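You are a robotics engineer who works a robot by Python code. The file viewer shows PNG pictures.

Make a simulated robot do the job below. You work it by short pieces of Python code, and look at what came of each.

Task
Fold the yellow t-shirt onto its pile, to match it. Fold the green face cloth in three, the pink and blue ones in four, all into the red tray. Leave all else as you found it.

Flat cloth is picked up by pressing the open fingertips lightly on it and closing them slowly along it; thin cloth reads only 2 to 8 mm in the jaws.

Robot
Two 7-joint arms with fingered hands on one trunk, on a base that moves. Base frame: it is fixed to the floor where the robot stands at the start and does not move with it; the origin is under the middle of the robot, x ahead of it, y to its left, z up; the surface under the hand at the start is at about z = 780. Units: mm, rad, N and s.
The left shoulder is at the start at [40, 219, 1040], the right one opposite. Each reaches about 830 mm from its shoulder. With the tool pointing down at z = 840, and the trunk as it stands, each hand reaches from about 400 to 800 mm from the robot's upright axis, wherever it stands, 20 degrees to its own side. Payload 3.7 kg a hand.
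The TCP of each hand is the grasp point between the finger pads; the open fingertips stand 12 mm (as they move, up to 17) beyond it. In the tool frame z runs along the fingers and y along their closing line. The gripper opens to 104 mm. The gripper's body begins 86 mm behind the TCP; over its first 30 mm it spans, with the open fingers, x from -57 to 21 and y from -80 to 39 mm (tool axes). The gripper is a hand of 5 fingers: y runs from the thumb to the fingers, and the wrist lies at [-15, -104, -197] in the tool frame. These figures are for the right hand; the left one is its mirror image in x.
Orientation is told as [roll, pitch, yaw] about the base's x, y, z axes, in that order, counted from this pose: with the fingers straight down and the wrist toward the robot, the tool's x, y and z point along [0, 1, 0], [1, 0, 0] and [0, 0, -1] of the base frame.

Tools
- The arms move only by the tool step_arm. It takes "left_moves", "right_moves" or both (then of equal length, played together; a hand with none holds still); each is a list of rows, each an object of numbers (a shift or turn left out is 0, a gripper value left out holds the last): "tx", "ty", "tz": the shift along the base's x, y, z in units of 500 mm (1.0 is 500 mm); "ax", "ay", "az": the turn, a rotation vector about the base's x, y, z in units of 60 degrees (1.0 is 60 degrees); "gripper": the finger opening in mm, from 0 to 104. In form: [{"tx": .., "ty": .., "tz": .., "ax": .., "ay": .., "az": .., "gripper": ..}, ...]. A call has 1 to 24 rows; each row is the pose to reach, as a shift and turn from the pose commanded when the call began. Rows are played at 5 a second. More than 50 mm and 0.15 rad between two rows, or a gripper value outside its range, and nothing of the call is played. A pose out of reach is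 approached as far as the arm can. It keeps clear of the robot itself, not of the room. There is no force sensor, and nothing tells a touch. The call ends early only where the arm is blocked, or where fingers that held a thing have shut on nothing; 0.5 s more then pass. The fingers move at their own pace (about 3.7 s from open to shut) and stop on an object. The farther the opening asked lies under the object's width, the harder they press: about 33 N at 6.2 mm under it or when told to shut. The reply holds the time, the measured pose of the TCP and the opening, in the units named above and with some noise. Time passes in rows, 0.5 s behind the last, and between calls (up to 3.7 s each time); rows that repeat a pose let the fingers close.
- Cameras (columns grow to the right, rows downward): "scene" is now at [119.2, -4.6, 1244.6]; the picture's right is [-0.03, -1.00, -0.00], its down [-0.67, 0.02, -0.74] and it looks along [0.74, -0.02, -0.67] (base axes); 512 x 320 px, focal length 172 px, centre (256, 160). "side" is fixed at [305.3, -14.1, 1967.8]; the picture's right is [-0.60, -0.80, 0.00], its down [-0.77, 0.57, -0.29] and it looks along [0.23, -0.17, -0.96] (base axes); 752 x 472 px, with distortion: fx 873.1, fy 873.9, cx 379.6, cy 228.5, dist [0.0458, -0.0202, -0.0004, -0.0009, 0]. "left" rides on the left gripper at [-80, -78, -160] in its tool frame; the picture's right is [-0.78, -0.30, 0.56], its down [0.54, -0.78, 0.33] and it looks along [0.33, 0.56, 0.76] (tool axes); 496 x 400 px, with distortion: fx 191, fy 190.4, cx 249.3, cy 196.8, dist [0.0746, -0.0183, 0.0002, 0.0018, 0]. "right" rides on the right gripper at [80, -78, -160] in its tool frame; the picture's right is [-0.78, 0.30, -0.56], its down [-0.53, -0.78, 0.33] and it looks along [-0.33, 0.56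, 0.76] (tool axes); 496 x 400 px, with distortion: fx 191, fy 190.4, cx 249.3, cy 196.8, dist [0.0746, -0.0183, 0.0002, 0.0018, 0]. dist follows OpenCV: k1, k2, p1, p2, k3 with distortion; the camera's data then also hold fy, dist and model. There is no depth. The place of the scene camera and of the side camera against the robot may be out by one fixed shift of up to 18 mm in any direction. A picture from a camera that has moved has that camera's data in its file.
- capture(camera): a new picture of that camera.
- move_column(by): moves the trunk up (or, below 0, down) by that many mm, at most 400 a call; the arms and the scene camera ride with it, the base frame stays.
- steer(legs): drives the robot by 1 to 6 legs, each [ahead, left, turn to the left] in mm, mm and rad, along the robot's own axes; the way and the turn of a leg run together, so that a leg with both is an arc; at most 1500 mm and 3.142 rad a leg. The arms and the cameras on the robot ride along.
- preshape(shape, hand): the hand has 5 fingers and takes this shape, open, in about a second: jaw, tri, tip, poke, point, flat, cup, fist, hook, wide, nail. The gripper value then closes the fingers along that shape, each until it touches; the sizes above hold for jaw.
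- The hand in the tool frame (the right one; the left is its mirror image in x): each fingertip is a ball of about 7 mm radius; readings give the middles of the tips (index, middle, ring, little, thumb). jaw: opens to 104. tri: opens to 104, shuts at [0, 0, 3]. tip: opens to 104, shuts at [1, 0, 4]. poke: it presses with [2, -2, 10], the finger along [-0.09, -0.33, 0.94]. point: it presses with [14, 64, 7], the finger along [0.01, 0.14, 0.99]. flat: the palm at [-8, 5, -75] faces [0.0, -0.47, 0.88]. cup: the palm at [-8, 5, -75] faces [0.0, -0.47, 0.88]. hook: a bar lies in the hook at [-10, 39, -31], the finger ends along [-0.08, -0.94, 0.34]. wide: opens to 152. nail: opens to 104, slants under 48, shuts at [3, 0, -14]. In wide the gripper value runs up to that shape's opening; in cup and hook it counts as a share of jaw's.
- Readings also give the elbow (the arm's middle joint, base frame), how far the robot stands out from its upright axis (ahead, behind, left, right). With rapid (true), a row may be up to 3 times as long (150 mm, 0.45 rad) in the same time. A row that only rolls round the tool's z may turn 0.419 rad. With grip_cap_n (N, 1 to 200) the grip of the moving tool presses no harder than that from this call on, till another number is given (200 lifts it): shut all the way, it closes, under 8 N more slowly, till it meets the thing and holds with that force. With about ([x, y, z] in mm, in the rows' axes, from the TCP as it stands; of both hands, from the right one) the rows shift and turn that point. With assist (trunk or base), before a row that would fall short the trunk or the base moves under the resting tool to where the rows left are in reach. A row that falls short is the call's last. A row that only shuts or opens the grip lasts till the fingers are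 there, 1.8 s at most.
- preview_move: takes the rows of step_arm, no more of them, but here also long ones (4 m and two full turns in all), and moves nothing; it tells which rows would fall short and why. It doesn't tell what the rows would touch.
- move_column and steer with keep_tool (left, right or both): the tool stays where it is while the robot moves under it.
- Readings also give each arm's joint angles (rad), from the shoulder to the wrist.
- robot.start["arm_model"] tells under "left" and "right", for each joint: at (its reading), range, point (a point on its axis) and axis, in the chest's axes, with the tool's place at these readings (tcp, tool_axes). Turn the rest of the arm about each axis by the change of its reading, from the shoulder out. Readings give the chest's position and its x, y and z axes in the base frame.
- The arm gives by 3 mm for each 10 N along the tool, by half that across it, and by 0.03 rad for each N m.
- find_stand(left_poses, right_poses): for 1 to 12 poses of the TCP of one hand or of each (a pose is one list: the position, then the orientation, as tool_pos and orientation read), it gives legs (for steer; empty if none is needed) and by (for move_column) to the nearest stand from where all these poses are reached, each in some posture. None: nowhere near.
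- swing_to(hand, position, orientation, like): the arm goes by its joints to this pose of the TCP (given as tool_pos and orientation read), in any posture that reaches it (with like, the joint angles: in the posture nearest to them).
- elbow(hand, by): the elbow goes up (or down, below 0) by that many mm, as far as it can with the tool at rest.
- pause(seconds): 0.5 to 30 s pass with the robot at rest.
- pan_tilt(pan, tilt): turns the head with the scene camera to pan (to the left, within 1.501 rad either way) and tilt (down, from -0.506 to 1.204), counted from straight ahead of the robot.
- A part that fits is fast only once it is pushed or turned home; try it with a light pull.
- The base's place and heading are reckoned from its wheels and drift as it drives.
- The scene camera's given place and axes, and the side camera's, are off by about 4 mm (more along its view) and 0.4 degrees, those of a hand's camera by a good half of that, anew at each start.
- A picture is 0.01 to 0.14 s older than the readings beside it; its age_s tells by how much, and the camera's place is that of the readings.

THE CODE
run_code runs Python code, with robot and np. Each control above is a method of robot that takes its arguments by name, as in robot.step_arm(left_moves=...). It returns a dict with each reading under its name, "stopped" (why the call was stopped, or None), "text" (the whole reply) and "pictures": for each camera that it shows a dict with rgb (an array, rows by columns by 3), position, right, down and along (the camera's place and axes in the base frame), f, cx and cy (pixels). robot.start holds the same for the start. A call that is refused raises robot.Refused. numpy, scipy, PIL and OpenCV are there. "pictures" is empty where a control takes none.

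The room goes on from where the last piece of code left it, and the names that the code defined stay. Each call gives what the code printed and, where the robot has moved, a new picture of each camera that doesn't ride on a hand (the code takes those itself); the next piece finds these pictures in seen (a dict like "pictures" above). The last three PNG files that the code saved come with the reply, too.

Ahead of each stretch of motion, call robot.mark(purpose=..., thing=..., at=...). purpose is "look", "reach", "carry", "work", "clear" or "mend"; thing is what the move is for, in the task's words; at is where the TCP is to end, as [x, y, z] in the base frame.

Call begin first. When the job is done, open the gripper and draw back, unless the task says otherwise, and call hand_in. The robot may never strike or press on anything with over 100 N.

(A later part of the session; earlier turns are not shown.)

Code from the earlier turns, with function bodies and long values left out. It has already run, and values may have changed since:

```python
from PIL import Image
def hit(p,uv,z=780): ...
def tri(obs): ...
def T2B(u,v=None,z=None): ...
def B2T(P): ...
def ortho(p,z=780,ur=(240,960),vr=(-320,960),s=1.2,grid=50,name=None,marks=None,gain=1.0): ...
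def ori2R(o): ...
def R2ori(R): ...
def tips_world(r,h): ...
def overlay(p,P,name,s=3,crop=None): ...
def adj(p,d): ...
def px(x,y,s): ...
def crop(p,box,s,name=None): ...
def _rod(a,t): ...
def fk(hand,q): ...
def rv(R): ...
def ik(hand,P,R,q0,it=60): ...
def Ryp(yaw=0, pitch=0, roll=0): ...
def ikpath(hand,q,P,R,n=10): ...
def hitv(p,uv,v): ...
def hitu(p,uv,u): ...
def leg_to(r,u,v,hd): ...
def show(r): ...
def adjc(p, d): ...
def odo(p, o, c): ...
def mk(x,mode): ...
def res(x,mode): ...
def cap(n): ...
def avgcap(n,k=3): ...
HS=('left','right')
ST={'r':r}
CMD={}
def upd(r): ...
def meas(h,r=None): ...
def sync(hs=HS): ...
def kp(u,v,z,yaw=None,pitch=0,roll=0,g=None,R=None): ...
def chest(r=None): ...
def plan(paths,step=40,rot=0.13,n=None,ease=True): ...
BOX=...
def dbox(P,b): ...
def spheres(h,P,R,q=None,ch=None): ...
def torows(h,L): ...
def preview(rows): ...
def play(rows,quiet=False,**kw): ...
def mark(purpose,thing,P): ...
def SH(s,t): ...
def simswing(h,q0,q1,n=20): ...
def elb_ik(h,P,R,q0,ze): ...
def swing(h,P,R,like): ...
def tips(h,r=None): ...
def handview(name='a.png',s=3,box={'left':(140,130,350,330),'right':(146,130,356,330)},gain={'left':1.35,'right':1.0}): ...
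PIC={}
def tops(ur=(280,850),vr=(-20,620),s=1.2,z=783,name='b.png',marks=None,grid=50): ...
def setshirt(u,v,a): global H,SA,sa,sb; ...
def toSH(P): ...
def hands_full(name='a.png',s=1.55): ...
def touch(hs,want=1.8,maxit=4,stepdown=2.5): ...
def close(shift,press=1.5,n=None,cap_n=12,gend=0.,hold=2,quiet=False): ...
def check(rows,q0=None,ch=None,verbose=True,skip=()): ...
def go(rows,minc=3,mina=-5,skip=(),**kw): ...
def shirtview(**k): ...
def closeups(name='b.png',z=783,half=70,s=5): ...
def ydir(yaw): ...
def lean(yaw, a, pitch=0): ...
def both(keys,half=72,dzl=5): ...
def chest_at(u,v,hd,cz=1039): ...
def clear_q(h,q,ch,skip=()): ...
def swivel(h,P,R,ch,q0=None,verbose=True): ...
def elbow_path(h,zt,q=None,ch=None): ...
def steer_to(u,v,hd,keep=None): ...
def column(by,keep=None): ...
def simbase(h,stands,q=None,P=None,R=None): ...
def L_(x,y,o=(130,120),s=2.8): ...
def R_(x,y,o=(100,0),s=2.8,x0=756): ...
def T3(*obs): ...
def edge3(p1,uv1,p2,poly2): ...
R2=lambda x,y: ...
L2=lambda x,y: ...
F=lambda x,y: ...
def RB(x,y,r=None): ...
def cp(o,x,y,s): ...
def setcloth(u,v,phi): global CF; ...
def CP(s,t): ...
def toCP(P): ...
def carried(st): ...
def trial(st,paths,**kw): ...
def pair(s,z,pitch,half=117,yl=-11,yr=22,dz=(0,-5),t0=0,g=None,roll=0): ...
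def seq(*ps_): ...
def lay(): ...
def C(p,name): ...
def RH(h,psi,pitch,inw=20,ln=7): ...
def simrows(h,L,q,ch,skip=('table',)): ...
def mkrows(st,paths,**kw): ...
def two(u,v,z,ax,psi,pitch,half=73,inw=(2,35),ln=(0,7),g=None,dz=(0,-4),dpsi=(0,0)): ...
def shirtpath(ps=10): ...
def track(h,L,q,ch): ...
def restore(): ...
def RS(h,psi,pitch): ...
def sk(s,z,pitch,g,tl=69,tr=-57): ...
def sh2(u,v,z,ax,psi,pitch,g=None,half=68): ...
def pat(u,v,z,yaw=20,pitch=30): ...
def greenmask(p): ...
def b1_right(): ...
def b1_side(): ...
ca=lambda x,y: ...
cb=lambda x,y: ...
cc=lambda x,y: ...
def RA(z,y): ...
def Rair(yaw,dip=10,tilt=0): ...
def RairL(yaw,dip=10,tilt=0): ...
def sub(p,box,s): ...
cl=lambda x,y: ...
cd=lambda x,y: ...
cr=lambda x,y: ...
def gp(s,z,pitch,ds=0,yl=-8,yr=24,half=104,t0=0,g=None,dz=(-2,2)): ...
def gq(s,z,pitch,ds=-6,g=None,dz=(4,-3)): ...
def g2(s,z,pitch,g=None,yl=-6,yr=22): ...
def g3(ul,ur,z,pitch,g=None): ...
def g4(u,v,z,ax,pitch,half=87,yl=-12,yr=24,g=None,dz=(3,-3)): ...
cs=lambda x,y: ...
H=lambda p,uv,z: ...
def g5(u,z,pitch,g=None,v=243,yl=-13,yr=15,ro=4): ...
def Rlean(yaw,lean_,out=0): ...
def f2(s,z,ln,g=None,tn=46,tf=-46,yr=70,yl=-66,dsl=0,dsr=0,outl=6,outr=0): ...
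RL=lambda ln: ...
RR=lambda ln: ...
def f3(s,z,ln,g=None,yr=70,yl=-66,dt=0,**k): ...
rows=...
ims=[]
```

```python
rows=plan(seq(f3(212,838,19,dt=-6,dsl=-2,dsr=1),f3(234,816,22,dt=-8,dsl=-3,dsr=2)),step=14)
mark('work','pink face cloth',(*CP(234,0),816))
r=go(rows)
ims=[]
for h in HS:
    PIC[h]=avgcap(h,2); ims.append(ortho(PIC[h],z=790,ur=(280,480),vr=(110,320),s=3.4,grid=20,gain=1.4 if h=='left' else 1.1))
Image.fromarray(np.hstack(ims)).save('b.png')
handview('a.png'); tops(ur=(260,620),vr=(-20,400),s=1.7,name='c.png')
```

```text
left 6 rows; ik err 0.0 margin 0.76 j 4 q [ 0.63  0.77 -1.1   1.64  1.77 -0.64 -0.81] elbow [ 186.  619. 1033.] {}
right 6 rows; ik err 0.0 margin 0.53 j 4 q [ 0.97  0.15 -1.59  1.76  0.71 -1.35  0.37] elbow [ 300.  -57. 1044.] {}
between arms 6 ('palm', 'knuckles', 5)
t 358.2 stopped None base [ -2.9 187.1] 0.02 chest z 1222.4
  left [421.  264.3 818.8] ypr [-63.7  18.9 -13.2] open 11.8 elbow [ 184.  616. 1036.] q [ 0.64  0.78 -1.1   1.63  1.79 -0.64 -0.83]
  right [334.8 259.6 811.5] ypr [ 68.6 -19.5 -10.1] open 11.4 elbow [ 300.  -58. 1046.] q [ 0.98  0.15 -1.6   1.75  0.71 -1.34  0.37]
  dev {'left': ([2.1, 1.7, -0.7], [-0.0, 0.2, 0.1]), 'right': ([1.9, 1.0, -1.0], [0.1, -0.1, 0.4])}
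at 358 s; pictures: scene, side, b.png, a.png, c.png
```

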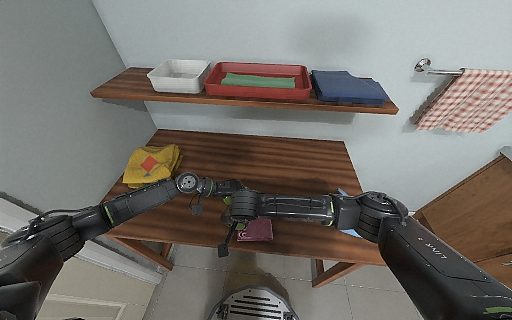

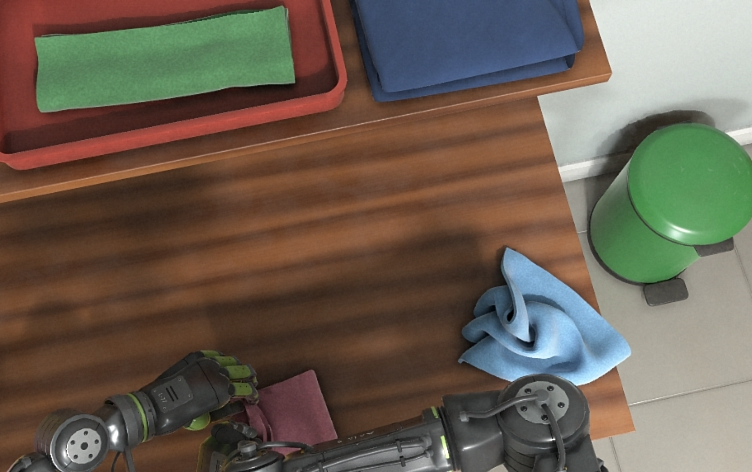

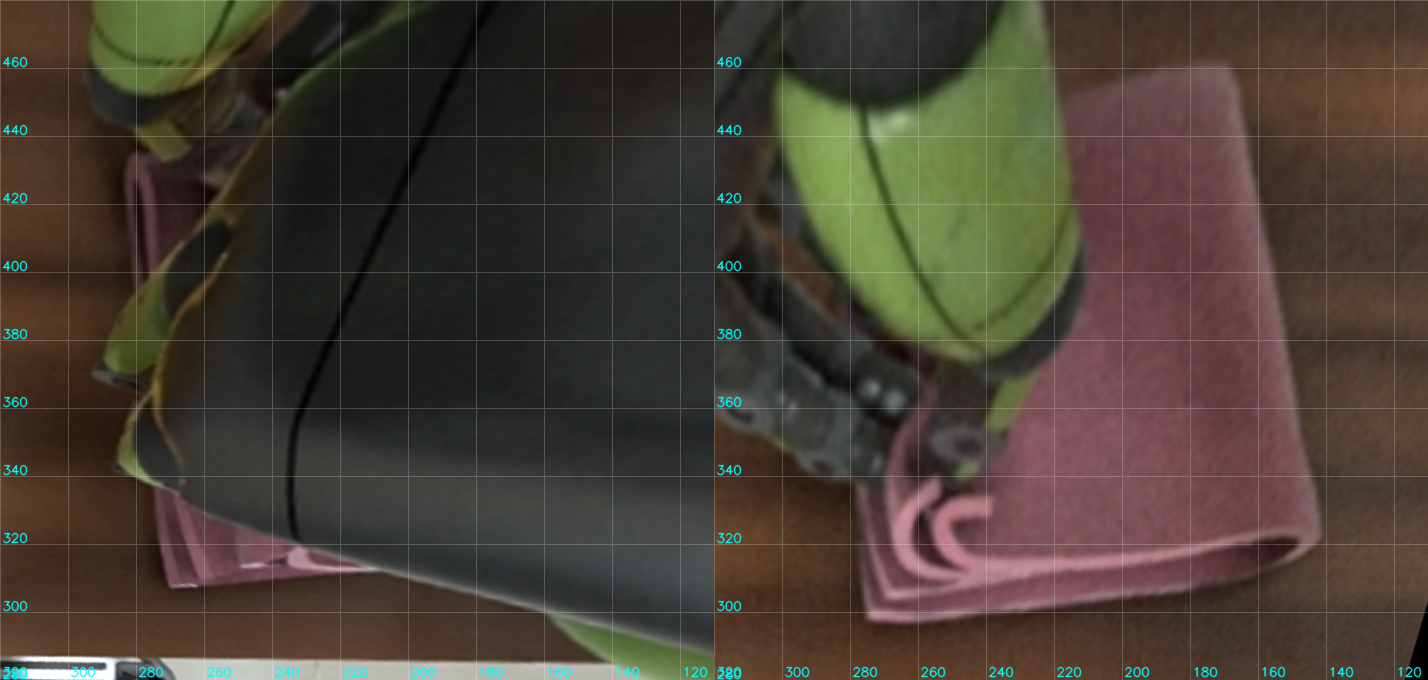

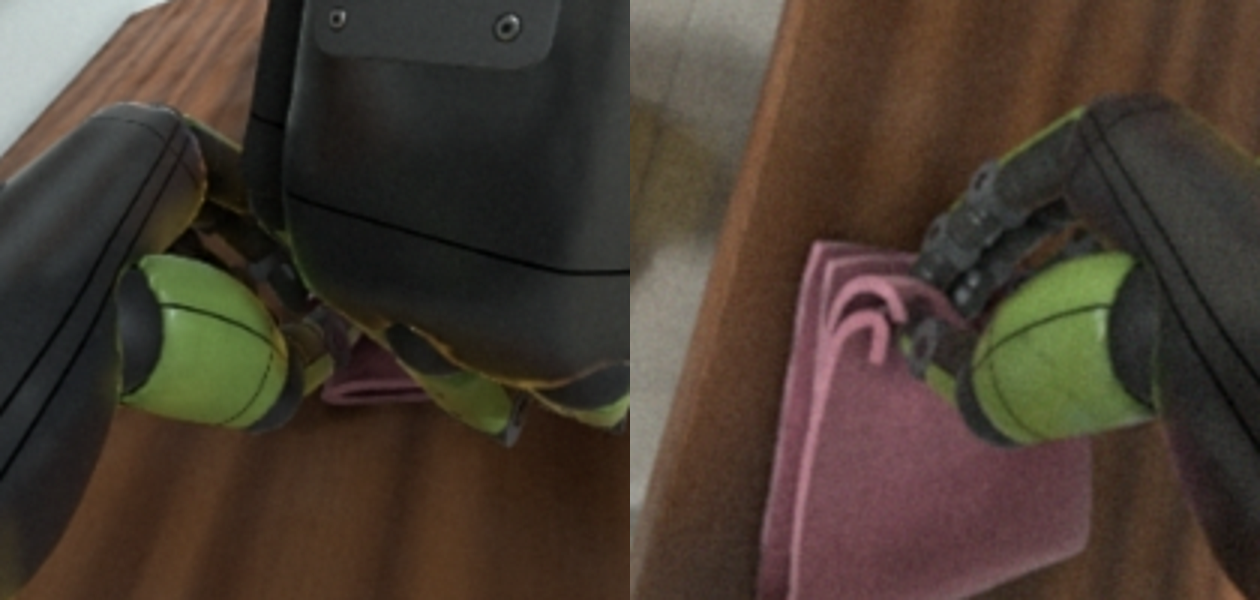

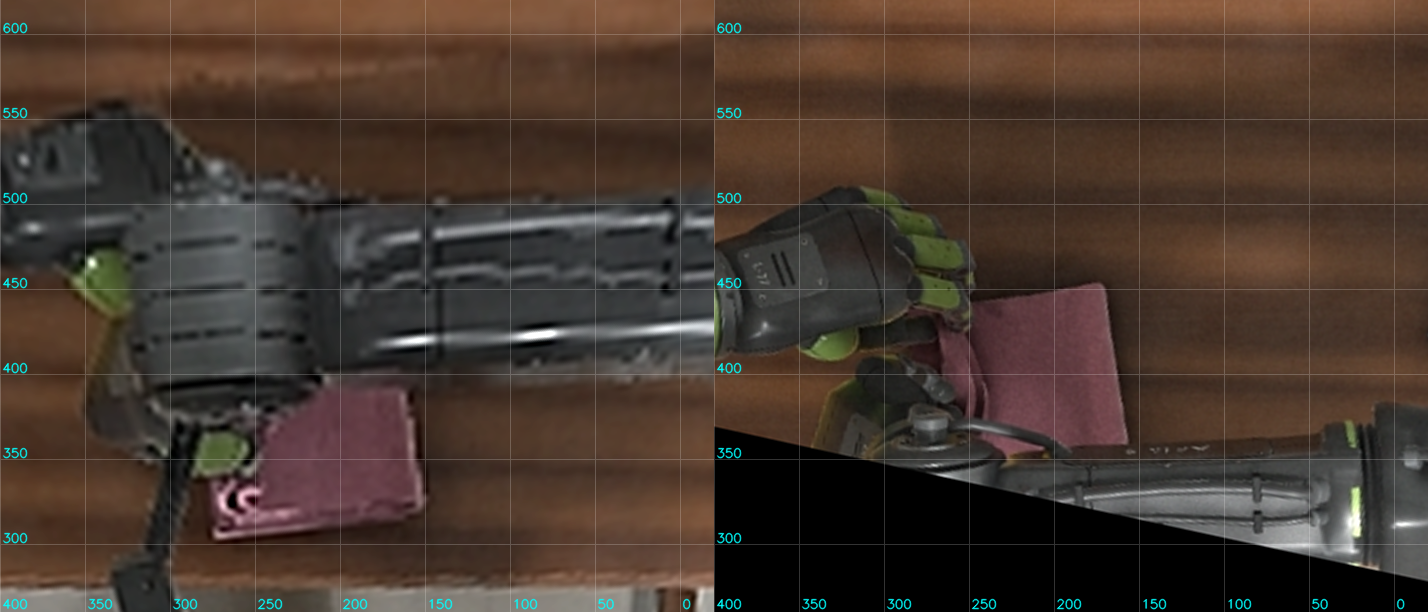

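```python
for n in ['scene','right','left','side']: PIC[n]=avgcap(n,4)
for n in PIC: 
    try: print(n,B2T(PIC[n]['position']).round(0))
    except Exception as e: pass
a=sub(PIC['right'],(180,190,300,340),6); b=sub(PIC['scene'],(225,205,285,250),14); 
Image.fromarray(a).save('a.png'); Image.fromarray(b).save('b.png'); Image.fromarray(sub(PIC['side'],(190,350,350,472),6)).save('c.png')
```

```text
left [327. 361. 957.]
right [225. 276. 969.]
scene [ 113.  194. 1402.]
side [ 283.  115. 1956.]
at 358 s; pictures: a.png, b.png, c.png
```

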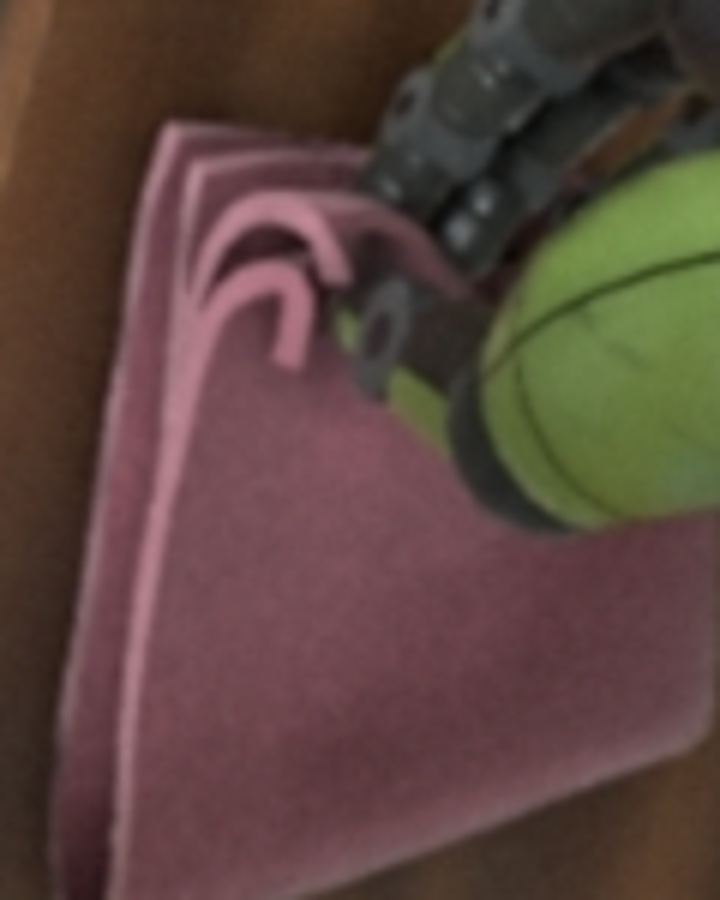

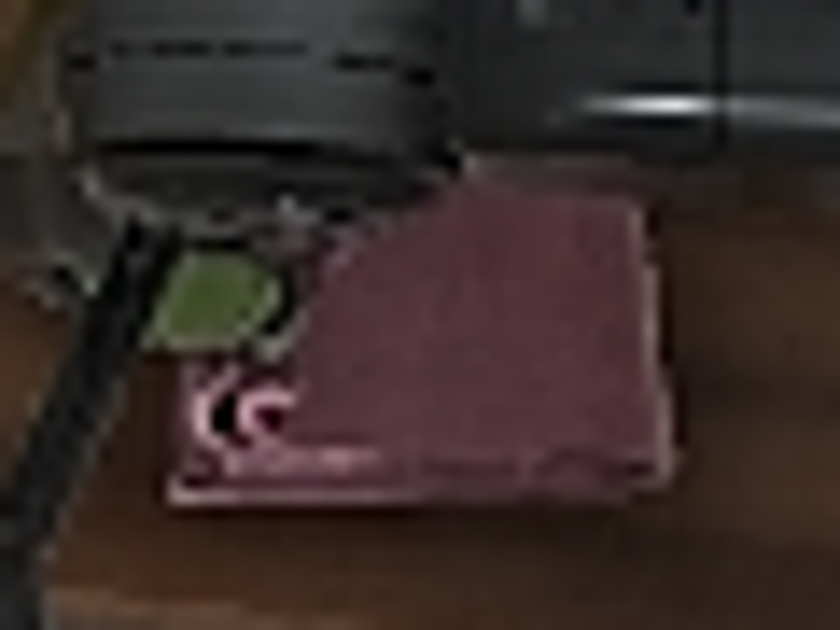

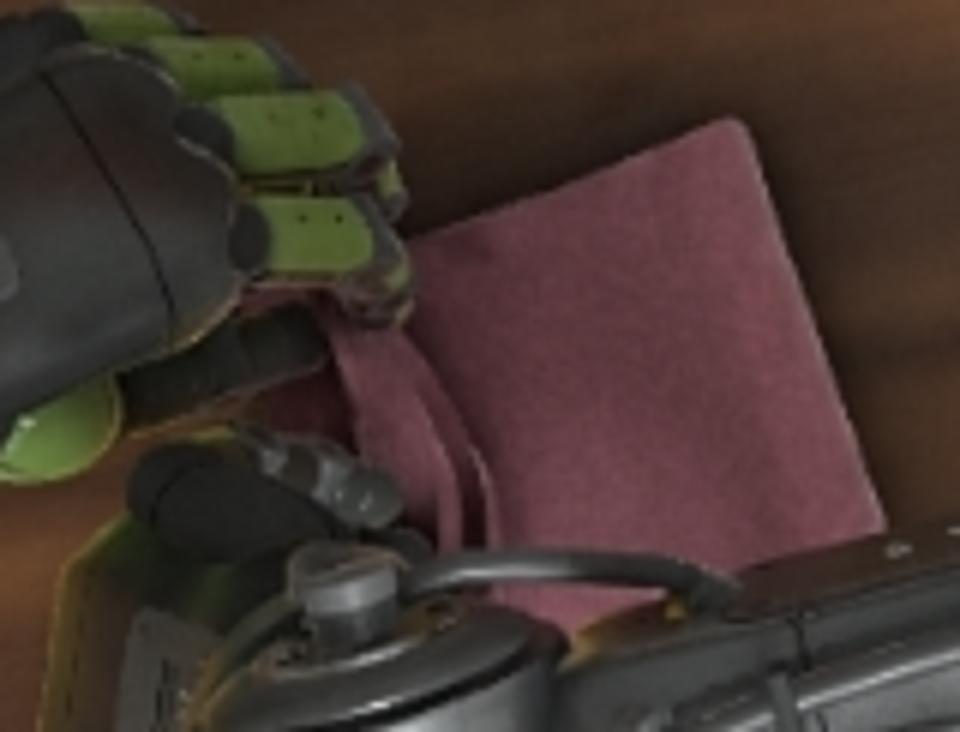

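```python
rows=plan(seq(f3(234,818,24,dt=-7,dsl=-15,dsr=-3)),step=5,n=3)
r=go(rows)
ims=[]
for h in HS:
    PIC[h]=avgcap(h,2); ims.append(ortho(PIC[h],z=790,ur=(280,480),vr=(110,320),s=3.4,grid=20,gain=1.4 if h=='left' else 1.1))
Image.fromarray(np.hstack(ims)).save('b.png')
tops(ur=(280,500),vr=(100,330),s=3,z=790,name='c.png',grid=20)
```

```text
left 3 rows; ik err 0.1 margin 0.88 j 4 q [ 0.62  0.75 -1.1   1.63  1.8  -0.62 -0.84] elbow [ 186.  613. 1029.] {}
right 3 rows; ik err 0.0 margin 0.55 j 2 q [ 0.99  0.15 -1.61  1.76  0.72 -1.38  0.38] elbow [ 303.  -55. 1049.] {}
between arms 3 ('palm', 'knuckles', 2)
t 359.3 stopped None base [ -2.9 187.1] 0.02 chest z 1222.4
  left [421.  252.7 820.9] ypr [-63.5  20.7 -13.8] open 11.8 elbow [ 184.  611. 1031.] q [ 0.62  0.76 -1.09  1.62  1.81 -0.63 -0.85]
  right [335.1 254.8 813.1] ypr [ 67.8 -21.6 -11.2] open 10.6 elbow [ 302.  -53. 1049.] q [ 0.99  0.13 -1.61  1.75  0.72 -1.38  0.37]
  dev {'left': ([1.9, 2.2, -0.6], [0.1, 0.1, -0.1]), 'right': ([2.8, 1.3, -1.4], [-0.2, -0.1, -0.1])}
at 359 s; pictures: scene, side, b.png, c.png
```

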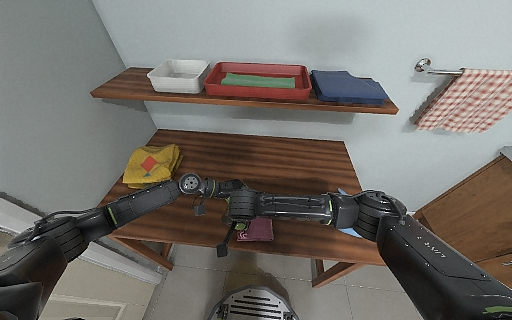

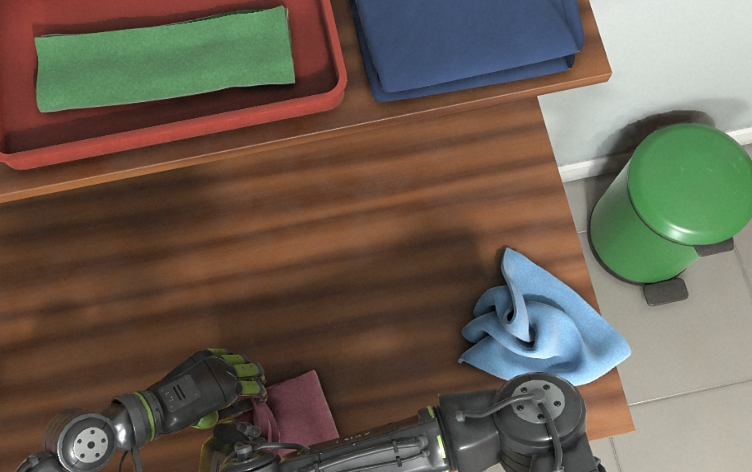

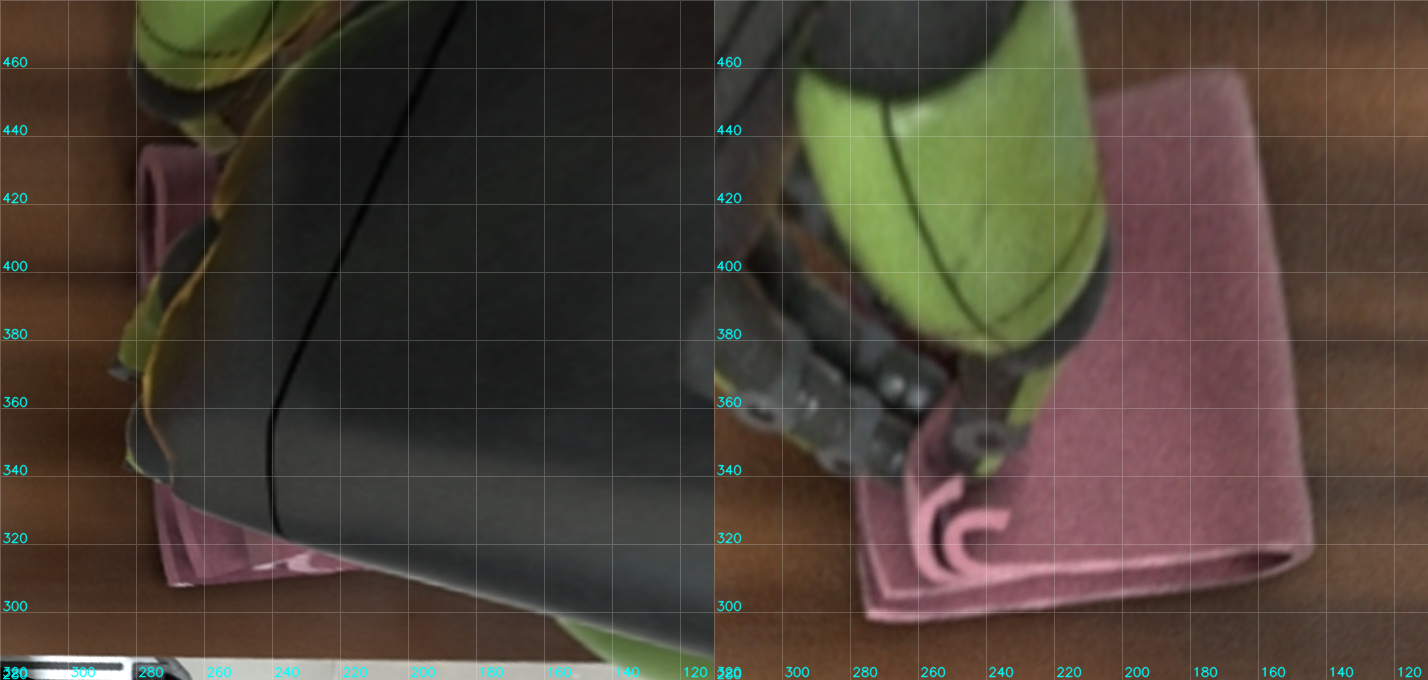

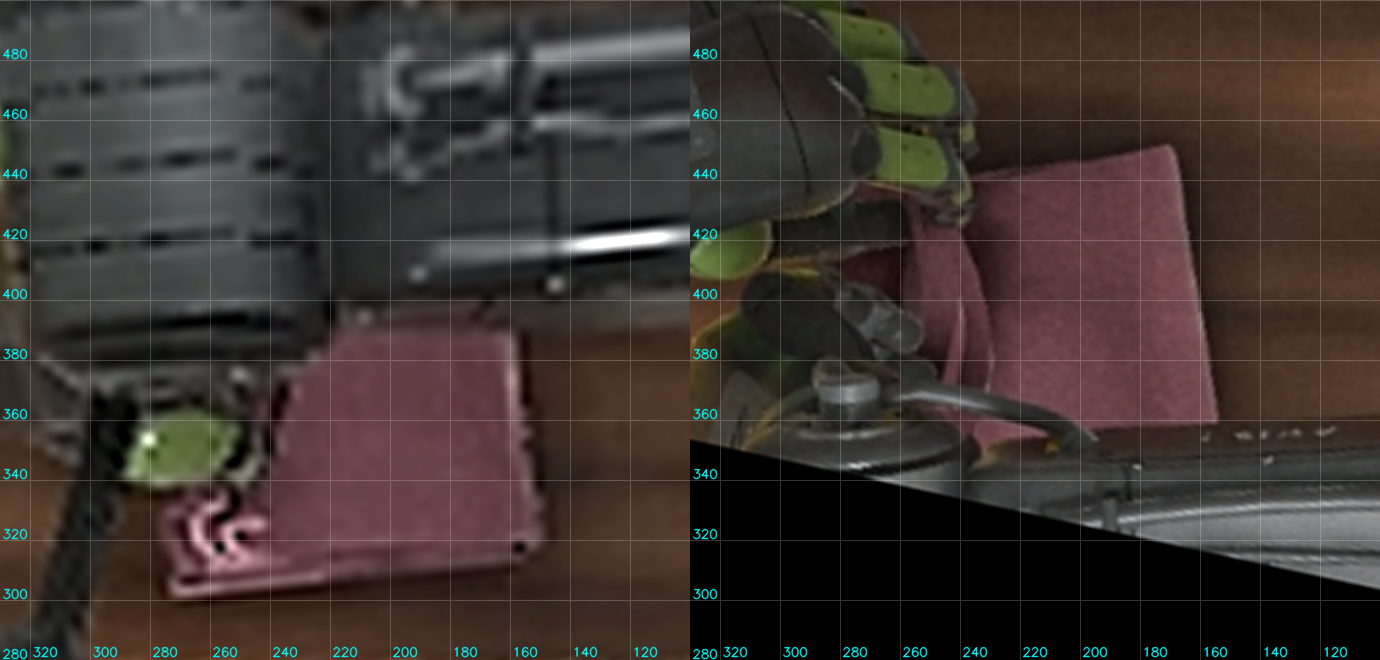

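```python
def tipsAt(h,P,R,g):
    t=np.array([[6,7,4],[-11,7,4],[-27,8,0],[-42,10,-12],[0,-8,3]],float); t[:4,1]+=g/2; t[4,1]-=g/2
    if h=='left': t[:,0]*=-1
    return P+t@R.T
def showtips(rows):
    for h,L in rows.items():
        print(h)
        for P,R,g in L:
            t=tipsAt(h,P,R,max(g,0)); print('  g%4.1f'%g,'index s,t,z',np.round(toCP(t[0][:2])),t[0][2].round(),'mid',np.round(toCP(t[1][:2])),t[1][2].round(),'thumb',np.round(toCP(t[4][:2])),t[4][2].round())
for h in HS: print(h,B2T(tips_world(ST['r'],h)).round(0).tolist())
rows=plan(seq(f3(236,817,22,dt=-7,dsl=-13,dsr=-2,g=17),f3(246,815,17,dt=-7,dsl=-10,dsr=-1,g=26),f3(272,814,10,dt=-7,dsl=-5,g=28),f3(290,832,6,dt=-7,dsl=-3,g=28)),step=12)
showtips(rows); c=check(rows)
```

```text
left [[420.0, 238.0, 822.0], [436.0, 245.0, 821.0], [450.0, 255.0, 818.0], [465.0, 263.0, 826.0], [417.0, 256.0, 820.0]]
right [[334.0, 264.0, 805.0], [349.0, 259.0, 807.0], [364.0, 253.0, 814.0], [377.0, 254.0, 829.0], [332.0, 249.0, 814.0]]
left
  g 5.3 index s,t,z [208. -42.] 822.0 mid [212. -58.] 819.0 thumb [228. -41.] 815.0
  g10.6 index s,t,z [207. -43.] 823.0 mid [211. -59.] 819.0 thumb [231. -41.] 814.0
  g15.9 index s,t,z [206. -44.] 823.0 mid [211. -60.] 819.0 thumb [236. -40.] 813.0
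  g21.2 index s,t,z [209. -45.] 822.0 mid [213. -61.] 819.0 thumb [243. -39.] 811.0
  g26.1 index s,t,z [216. -45.] 821.0 mid [221. -61.] 817.0 thumb [255. -38.] 811.0
  g26.8 index s,t,z [226. -45.] 819.0 mid [231. -61.] 816.0 thumb [267. -37.] 811.0
  g27.5 index s,t,z [238. -44.] 818.0 mid [243. -60.] 815.0 thumb [280. -37.] 811.0
  g28.0 index s,t,z [248. -44.] 818.0 mid [253. -60.] 815.0 thumb [291. -36.] 812.0
  g28.0 index s,t,z [257. -44.] 824.0 mid [262. -60.] 821.0 thumb [300. -36.] 820.0
  g28.0 index s,t,z [265. -43.] 834.0 mid [270. -59.] 832.0 thumb [308. -36.] 831.0
right
  g 5.3 index s,t,z [240.  42.] 806.0 mid [233.  27.] 809.0 thumb [221.  45.] 815.0
  g10.6 index s,t,z [243.  41.] 805.0 mid [236.  25.] 808.0 thumb [220.  47.] 816.0
  g15.9 index s,t,z [247.  40.] 804.0 mid [240.  24.] 807.0 thumb [219.  48.] 816.0
  g21.2 index s,t,z [254.  39.] 803.0 mid [247.  23.] 805.0 thumb [221.  49.] 815.0
  g26.1 index s,t,z [264.  38.] 802.0 mid [257.  23.] 804.0 thumb [227.  51.] 814.0
  g26.8 index s,t,z [275.  38.] 802.0 mid [267.  23.] 804.0 thumb [236.  51.] 813.0
  g27.5 index s,t,z [286.  38.] 802.0 mid [279.  23.] 804.0 thumb [246.  52.] 812.0
  g28.0 index s,t,z [296.  39.] 804.0 mid [288.  24.] 805.0 thumb [255.  52.] 811.0
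  g28.0 index s,t,z [304.  39.] 811.0 mid [296.  24.] 812.0 thumb [263.  53.] 817.0
  g28.0 index s,t,z [311.  39.] 822.0 mid [304.  24.] 823.0 thumb [270.  53.] 828.0
left 10 rows; ik err 0.1 margin 0.73 j 4 q [ 0.81  0.89 -1.23  1.78  1.49 -0.78 -0.47] elbow [ 195.  645. 1079.] {}
right 10 rows; ik err 0.2 margin 0.55 j 2 q [ 0.91  0.17 -1.53  1.79  0.67 -1.13  0.4 ] elbow [ 288.  -64. 1030.] {}
between arms 3 ('palm', 'knuckles', 0)
at 359 s; pictures: none, as the robot has not moved
```

```python
Kk=seq(f3(236,817,22,dt=-7,dsl=-13,dsr=-2,g=17),f3(246,815,16,dt=-7,dsl=-10,dsr=-1,g=26),f3(274,813.5,8,dt=-7,dsl=-5,g=28),f3(292,834,5,dt=-7,dsl=-3,g=28),f3(290,880,0,dt=-7,dsl=10,dsr=-10,g=28))
for i in (1,2): Kk['right'][i][0][2]-=1.5
rows=plan(Kk,step=[12,12,12,14,30])
mark('clear','pink face cloth',(*CP(290,0),880))
r=go(rows)
hands_full('a.png'); tops(ur=(280,500),vr=(100,330),s=3,z=790,name='c.png',grid=20)
```

```text
left 12 rows; ik err 0.1 margin 0.62 j 4 q [ 0.94  0.93 -1.23  1.89  1.44 -0.95 -0.31] elbow [ 205.  653. 1105.] {}
right 12 rows; ik err 0.1 margin 0.55 j 2 q [ 0.94  0.27 -1.45  1.93  0.74 -1.11  0.41] elbow [ 292.  -93. 1043.] {}
between arms 3 ('palm', 'knuckles', 0)
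t 362.2 stopped None base [ -2.9 187. ] 0.02 chest z 1221.3
  left [409.5 332.5 883. ] ypr [-66.   -1.7  -5.6] open 27.7 elbow [ 201.  652. 1108.] q [ 0.94  0.94 -1.23  1.89  1.45 -0.94 -0.32]
  right [326.6 302.7 876. ] ypr [70.   0.1 -0.3] open 27.4 elbow [ 293.  -93. 1043.] q [ 0.95  0.26 -1.46  1.93  0.73 -1.12  0.41]
  dev {'left': ([1.4, 1.7, -0.5], [-0.1, -0.1, 0.1]), 'right': ([1.9, 0.7, -0.5], [0.0, -0.3, -0.0])}
at 362 s; pictures: scene, side, a.png, c.png
```

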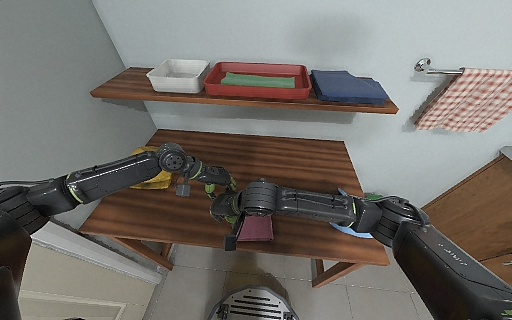

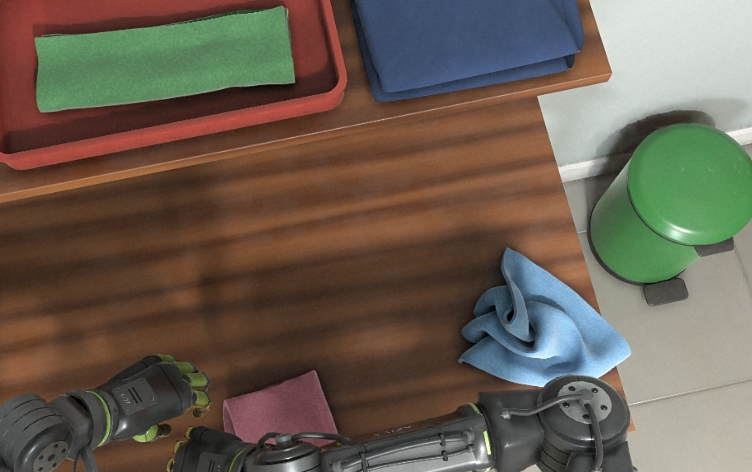

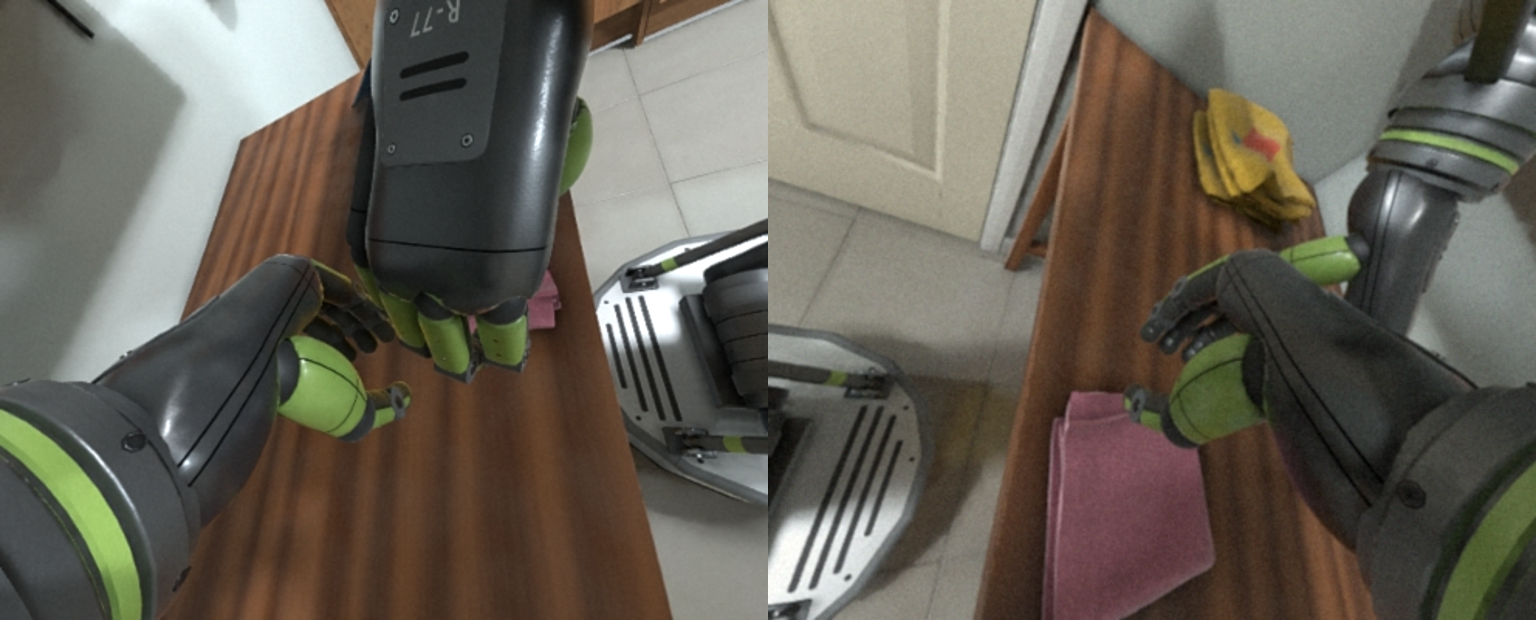

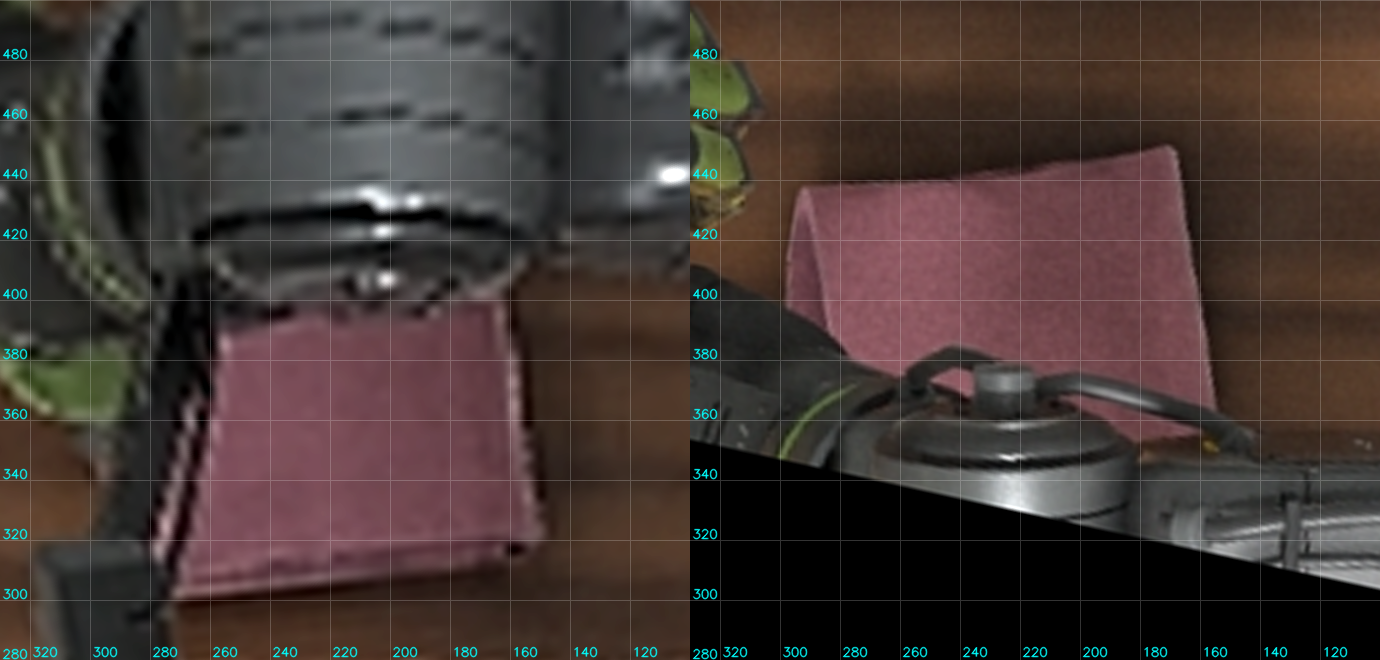

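```python
PIC['right']=avgcap('right',4); PIC['left']=avgcap('left',3)
a=ortho(PIC['right'],z=790,ur=(280,480),vr=(120,330),s=3.6,grid=20,gain=1.1); b=ortho(PIC['left'],z=795,ur=(280,480),vr=(120,330),s=3.6,grid=20,gain=1.4)
Image.fromarray(np.hstack([b,a])).save('b.png'); Image.fromarray(sub(PIC['right'],(160,235,310,400),6)).save('a.png')
```

```text
at 362 s; pictures: b.png, a.png
```

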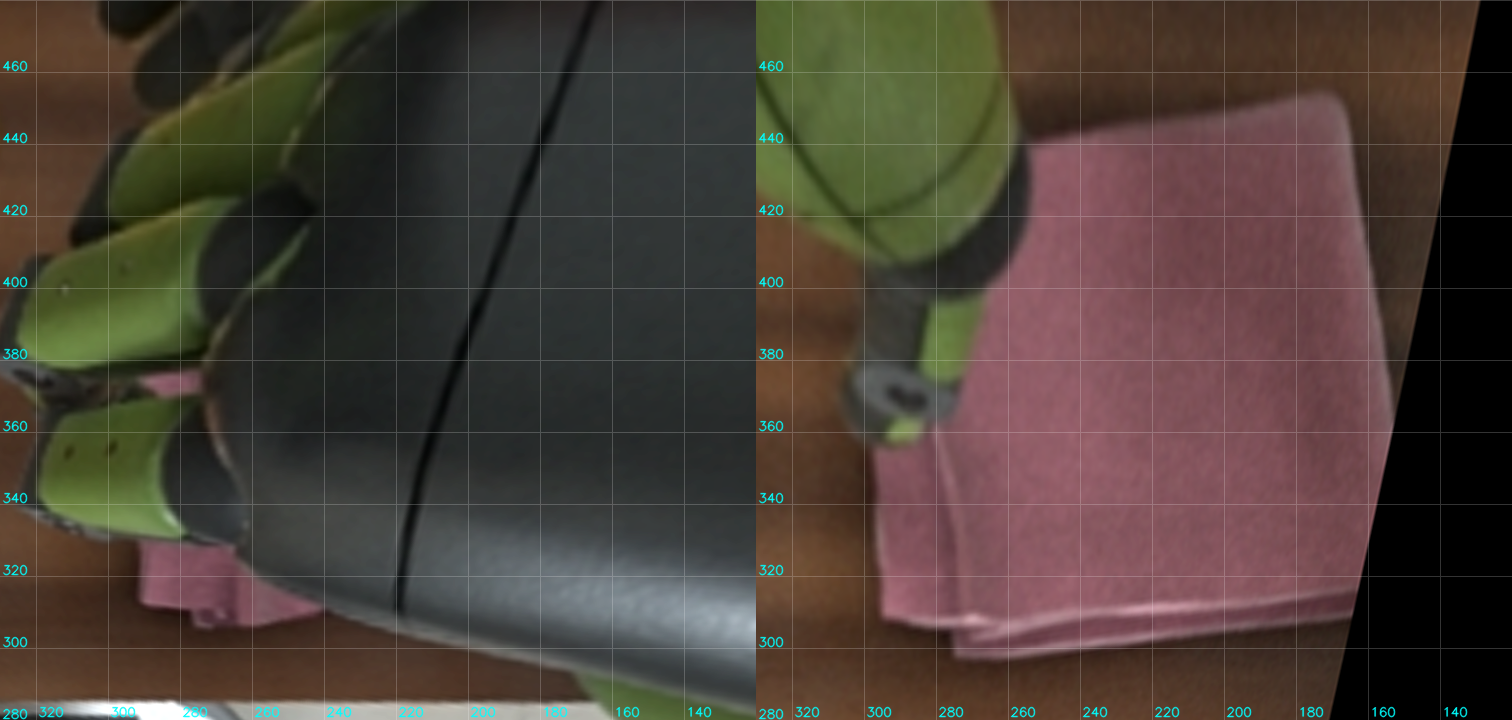

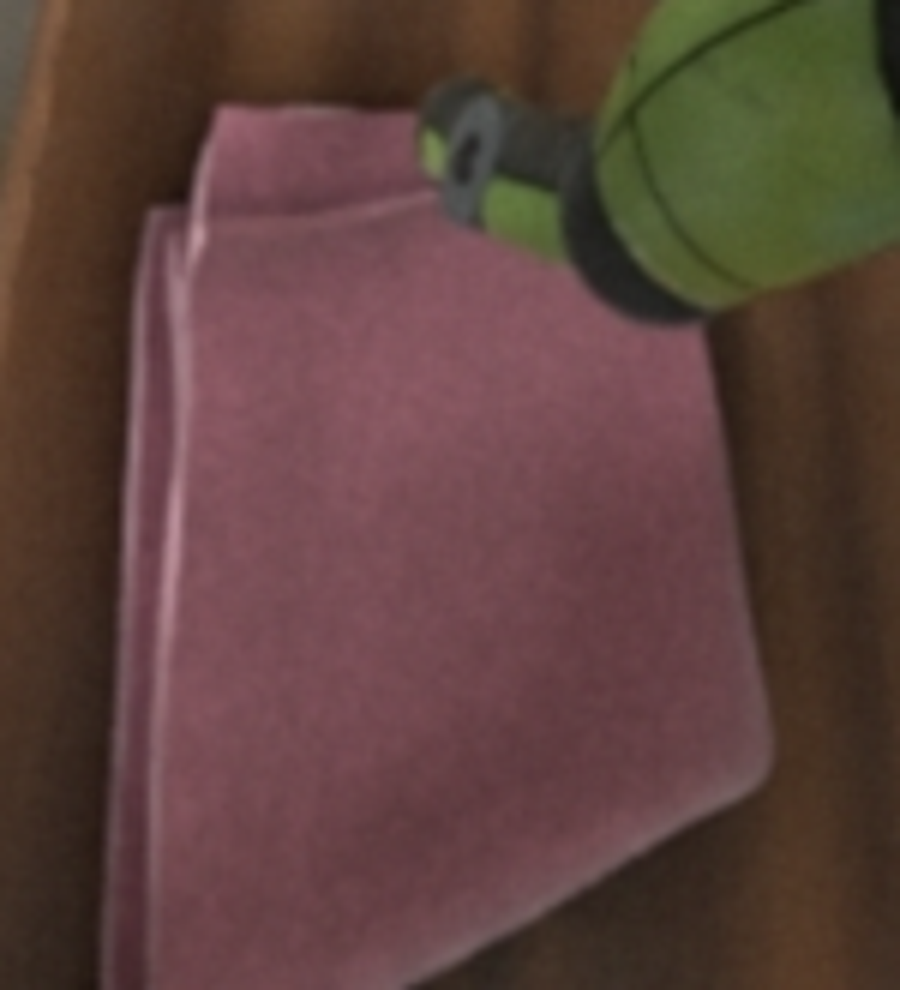

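```python
setcloth(384.5,159,98.5)
RP=Rlean(-81.5,-13,0)
Kk={'left':[kp(400,265,890,R=Rlean(-74,-6,3),g=31),kp(*CP(14,0),845,R=RP,g=33)],
    'right':[kp(335,150,915,60,0,g=28),kp(385,-70,965,25,5,g=28)]}
rows=plan(Kk,step=40); c=check(rows)
t=tipsAt('left',*rows['left'][-1]); print([np.round(toCP(x[:2]),1).tolist()+[round(x[2],1)] for x in t])
sv=dict(CMD)
try:
    CMD['left']=(np.r_[CP(25,0),803],RP,0.); CMD['right']=rows['right'][-1]
    r2=plan({'left':[kp(*CP(45,0),850,R=Rlean(-81.5,-12,0)),kp(*CP(90,0),915,R=Rlean(-78,-3,0)),kp(400,290,1000,-55,5),kp(470,340,1180,-15,15),kp(520,330,1270,0,20)]})
    c2=check(r2,q0={'left':c['left'],'right':c['right']})
    CMD['left']=r2['left'][-1]
    for st in [(90,170,0),(90,187,0),(70,187,0)]:
        cm,ch=carried(st); s2=dict(CMD); CMD.update(cm)
        r3=plan({'left':[kp(680,321,1258,0,15),kp(745,321,1208,0,10),kp(803,321,1176,0,5),kp(812,321,1230,0,5)]}); print(st); check(r3,q0={'left':c2['left'],'right':c['right']},ch=ch,skip=('tray',)); CMD.update(s2)
finally: CMD.update(sv)
print(BOX)
```

```text
left 10 rows; ik err 0.0 margin 0.61 j 4 q [ 1.04  0.39 -1.44  1.73  1.12 -1.16 -0.12] elbow [ 297.  511. 1070.] {}
right 10 rows; ik err 0.0 margin 0.11 j 4 q [ 0.88  1.48 -1.14  2.35  0.93 -0.78  0.63] elbow [  80. -344. 1199.] {}
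between arms 13 ('knuckles', 'knuckles', 0)
[[-8.0, 6.0, np.float64(835.8)], [-8.0, -11.0, np.float64(835.8)], [-9.9, -27.0, np.float64(839.5)], [-14.5, -42.0, np.float64(850.7)], [38.5, 0.0, np.float64(847.6)]]
left 15 rows; ik err 0.0 margin 0.23 j 4 q [ 1.68  0.64 -1.    1.93  0.92 -1.75  1.03] elbow [ 299.  585. 1261.] {}
between arms 205 ('knuckles', 'knuckles', 0)
(90, 170, 0)
left 7 rows; ik err 0.1 margin 0.33 j 6 q [ 1.77  0.16 -1.09  0.59  0.97 -1.34  0.37] elbow [ 439.  424. 1295.] {'backwall': (27, 'knuckles', 6)}
between arms 378 ('cam', 'cam', 0)
(90, 187, 0)
left 7 rows; ik err 0.2 margin 0.32 j 6 q [ 1.78  0.12 -1.09  0.57  0.96 -1.34  0.39] elbow [ 439.  428. 1297.] {'backwall': (27, 'knuckles', 6)}
between arms 370 ('cam', 'cam', 0)
(70, 187, 0)
left 8 rows; ik err 3.9 margin 0.18 j 4 q [ 1.85 -0.03 -1.07  0.21  0.98 -1.22  0.23] elbow [ 414.  381. 1317.] {'backwall': (27, 'knuckles', 7)}
between arms 370 ('cam', 'cam', 0)
{'shelf': ((640, -212, 1097), (890, 830, 1121)), 'tray': ((655, 66, 1119), (852, 421, 1163)), 'white': ((660, 430, 1119), (885, 620, 1200)), 'bluepile': ((660, -200, 1119), (885, 60, 1165)), 'backwall': ((885, -2000, 0), (2000, 2000, 3000)), 'leftwall': ((-2000, 848, 0), (2000, 2000, 3000)), 'handle': ((25, 790, 1005), (168, 860, 1030)), 'table': ((287, -227, 740), (885, 845, 780)), 'frame': ((215, 832, 0), (295, 860, 2100))}
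at 362 s; pictures: none, as the robot has not moved
```

```python
Kk={'left':[kp(400,265,890,R=Rlean(-74,-6,3),g=31),kp(*CP(14,0),835,R=RP,g=34)],
    'right':[kp(345,150,910,60,0,g=28),kp(425,-70,935,30,10,g=28)]}
rows=plan(Kk,step=40)
mark('reach','pink face cloth',(*CP(14,0),803))
r=go(rows)
PIC['left']=avgcap('left',3)
tp=B2T(tips_world(ST['r'],'left')); print([np.round(toCP(x[:2]),1).tolist()+[round(x[2],1)] for x in tp])
ortho(PIC['left'],z=796,ur=(290,480),vr=(110,320),s=4,grid=20,gain=1.4,marks=tp,name='b.png')
hands_full('a.png'); tops(ur=(280,500),vr=(100,330),s=3,z=790,name='c.png',grid=20,marks=tp)
```

```text
left 10 rows; ik err 0.0 margin 0.61 j 4 q [ 1.02  0.38 -1.45  1.72  1.11 -1.14 -0.13] elbow [ 295.  510. 1065.] {}
right 10 rows; ik err 0.0 margin 0.2 j 4 q [ 0.83  1.4  -1.18  2.17  0.93 -0.58  0.47] elbow [  98. -338. 1179.] {}
between arms 11 ('knuckles', 'knuckles', 0)
t 365.3 stopped None base [ -2.9 187.1] 0.02 chest z 1223.0
  left [384.5 174.3 834.4] ypr [-81.6 -12.9  -0.2] open 33.8 elbow [ 292.  511. 1068.] q [ 1.02  0.4  -1.45  1.72  1.12 -1.13 -0.14]
  right [427.1 -69.2 933.4] ypr [30.   9.9 -0.1] open 27.7 elbow [ 100. -340. 1175.] q [ 0.81  1.38 -1.15  2.17  0.91 -0.6   0.48]
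  dev {'left': ([2.0, 1.5, -0.6], [-0.1, 0.2, -0.0]), 'right': ([2.1, 0.8, -1.6], [-0.1, 0.0, -0.0])}
[[-7.4, 4.0, np.float64(825.5)], [-7.6, -13.6, np.float64(824.7)], [-8.5, -29.6, np.float64(829.1)], [-14.0, -44.5, np.float64(839.3)], [38.7, -2.6, np.float64(836.7)]]
at 365 s; pictures: scene, side, b.png, a.png, c.png
```

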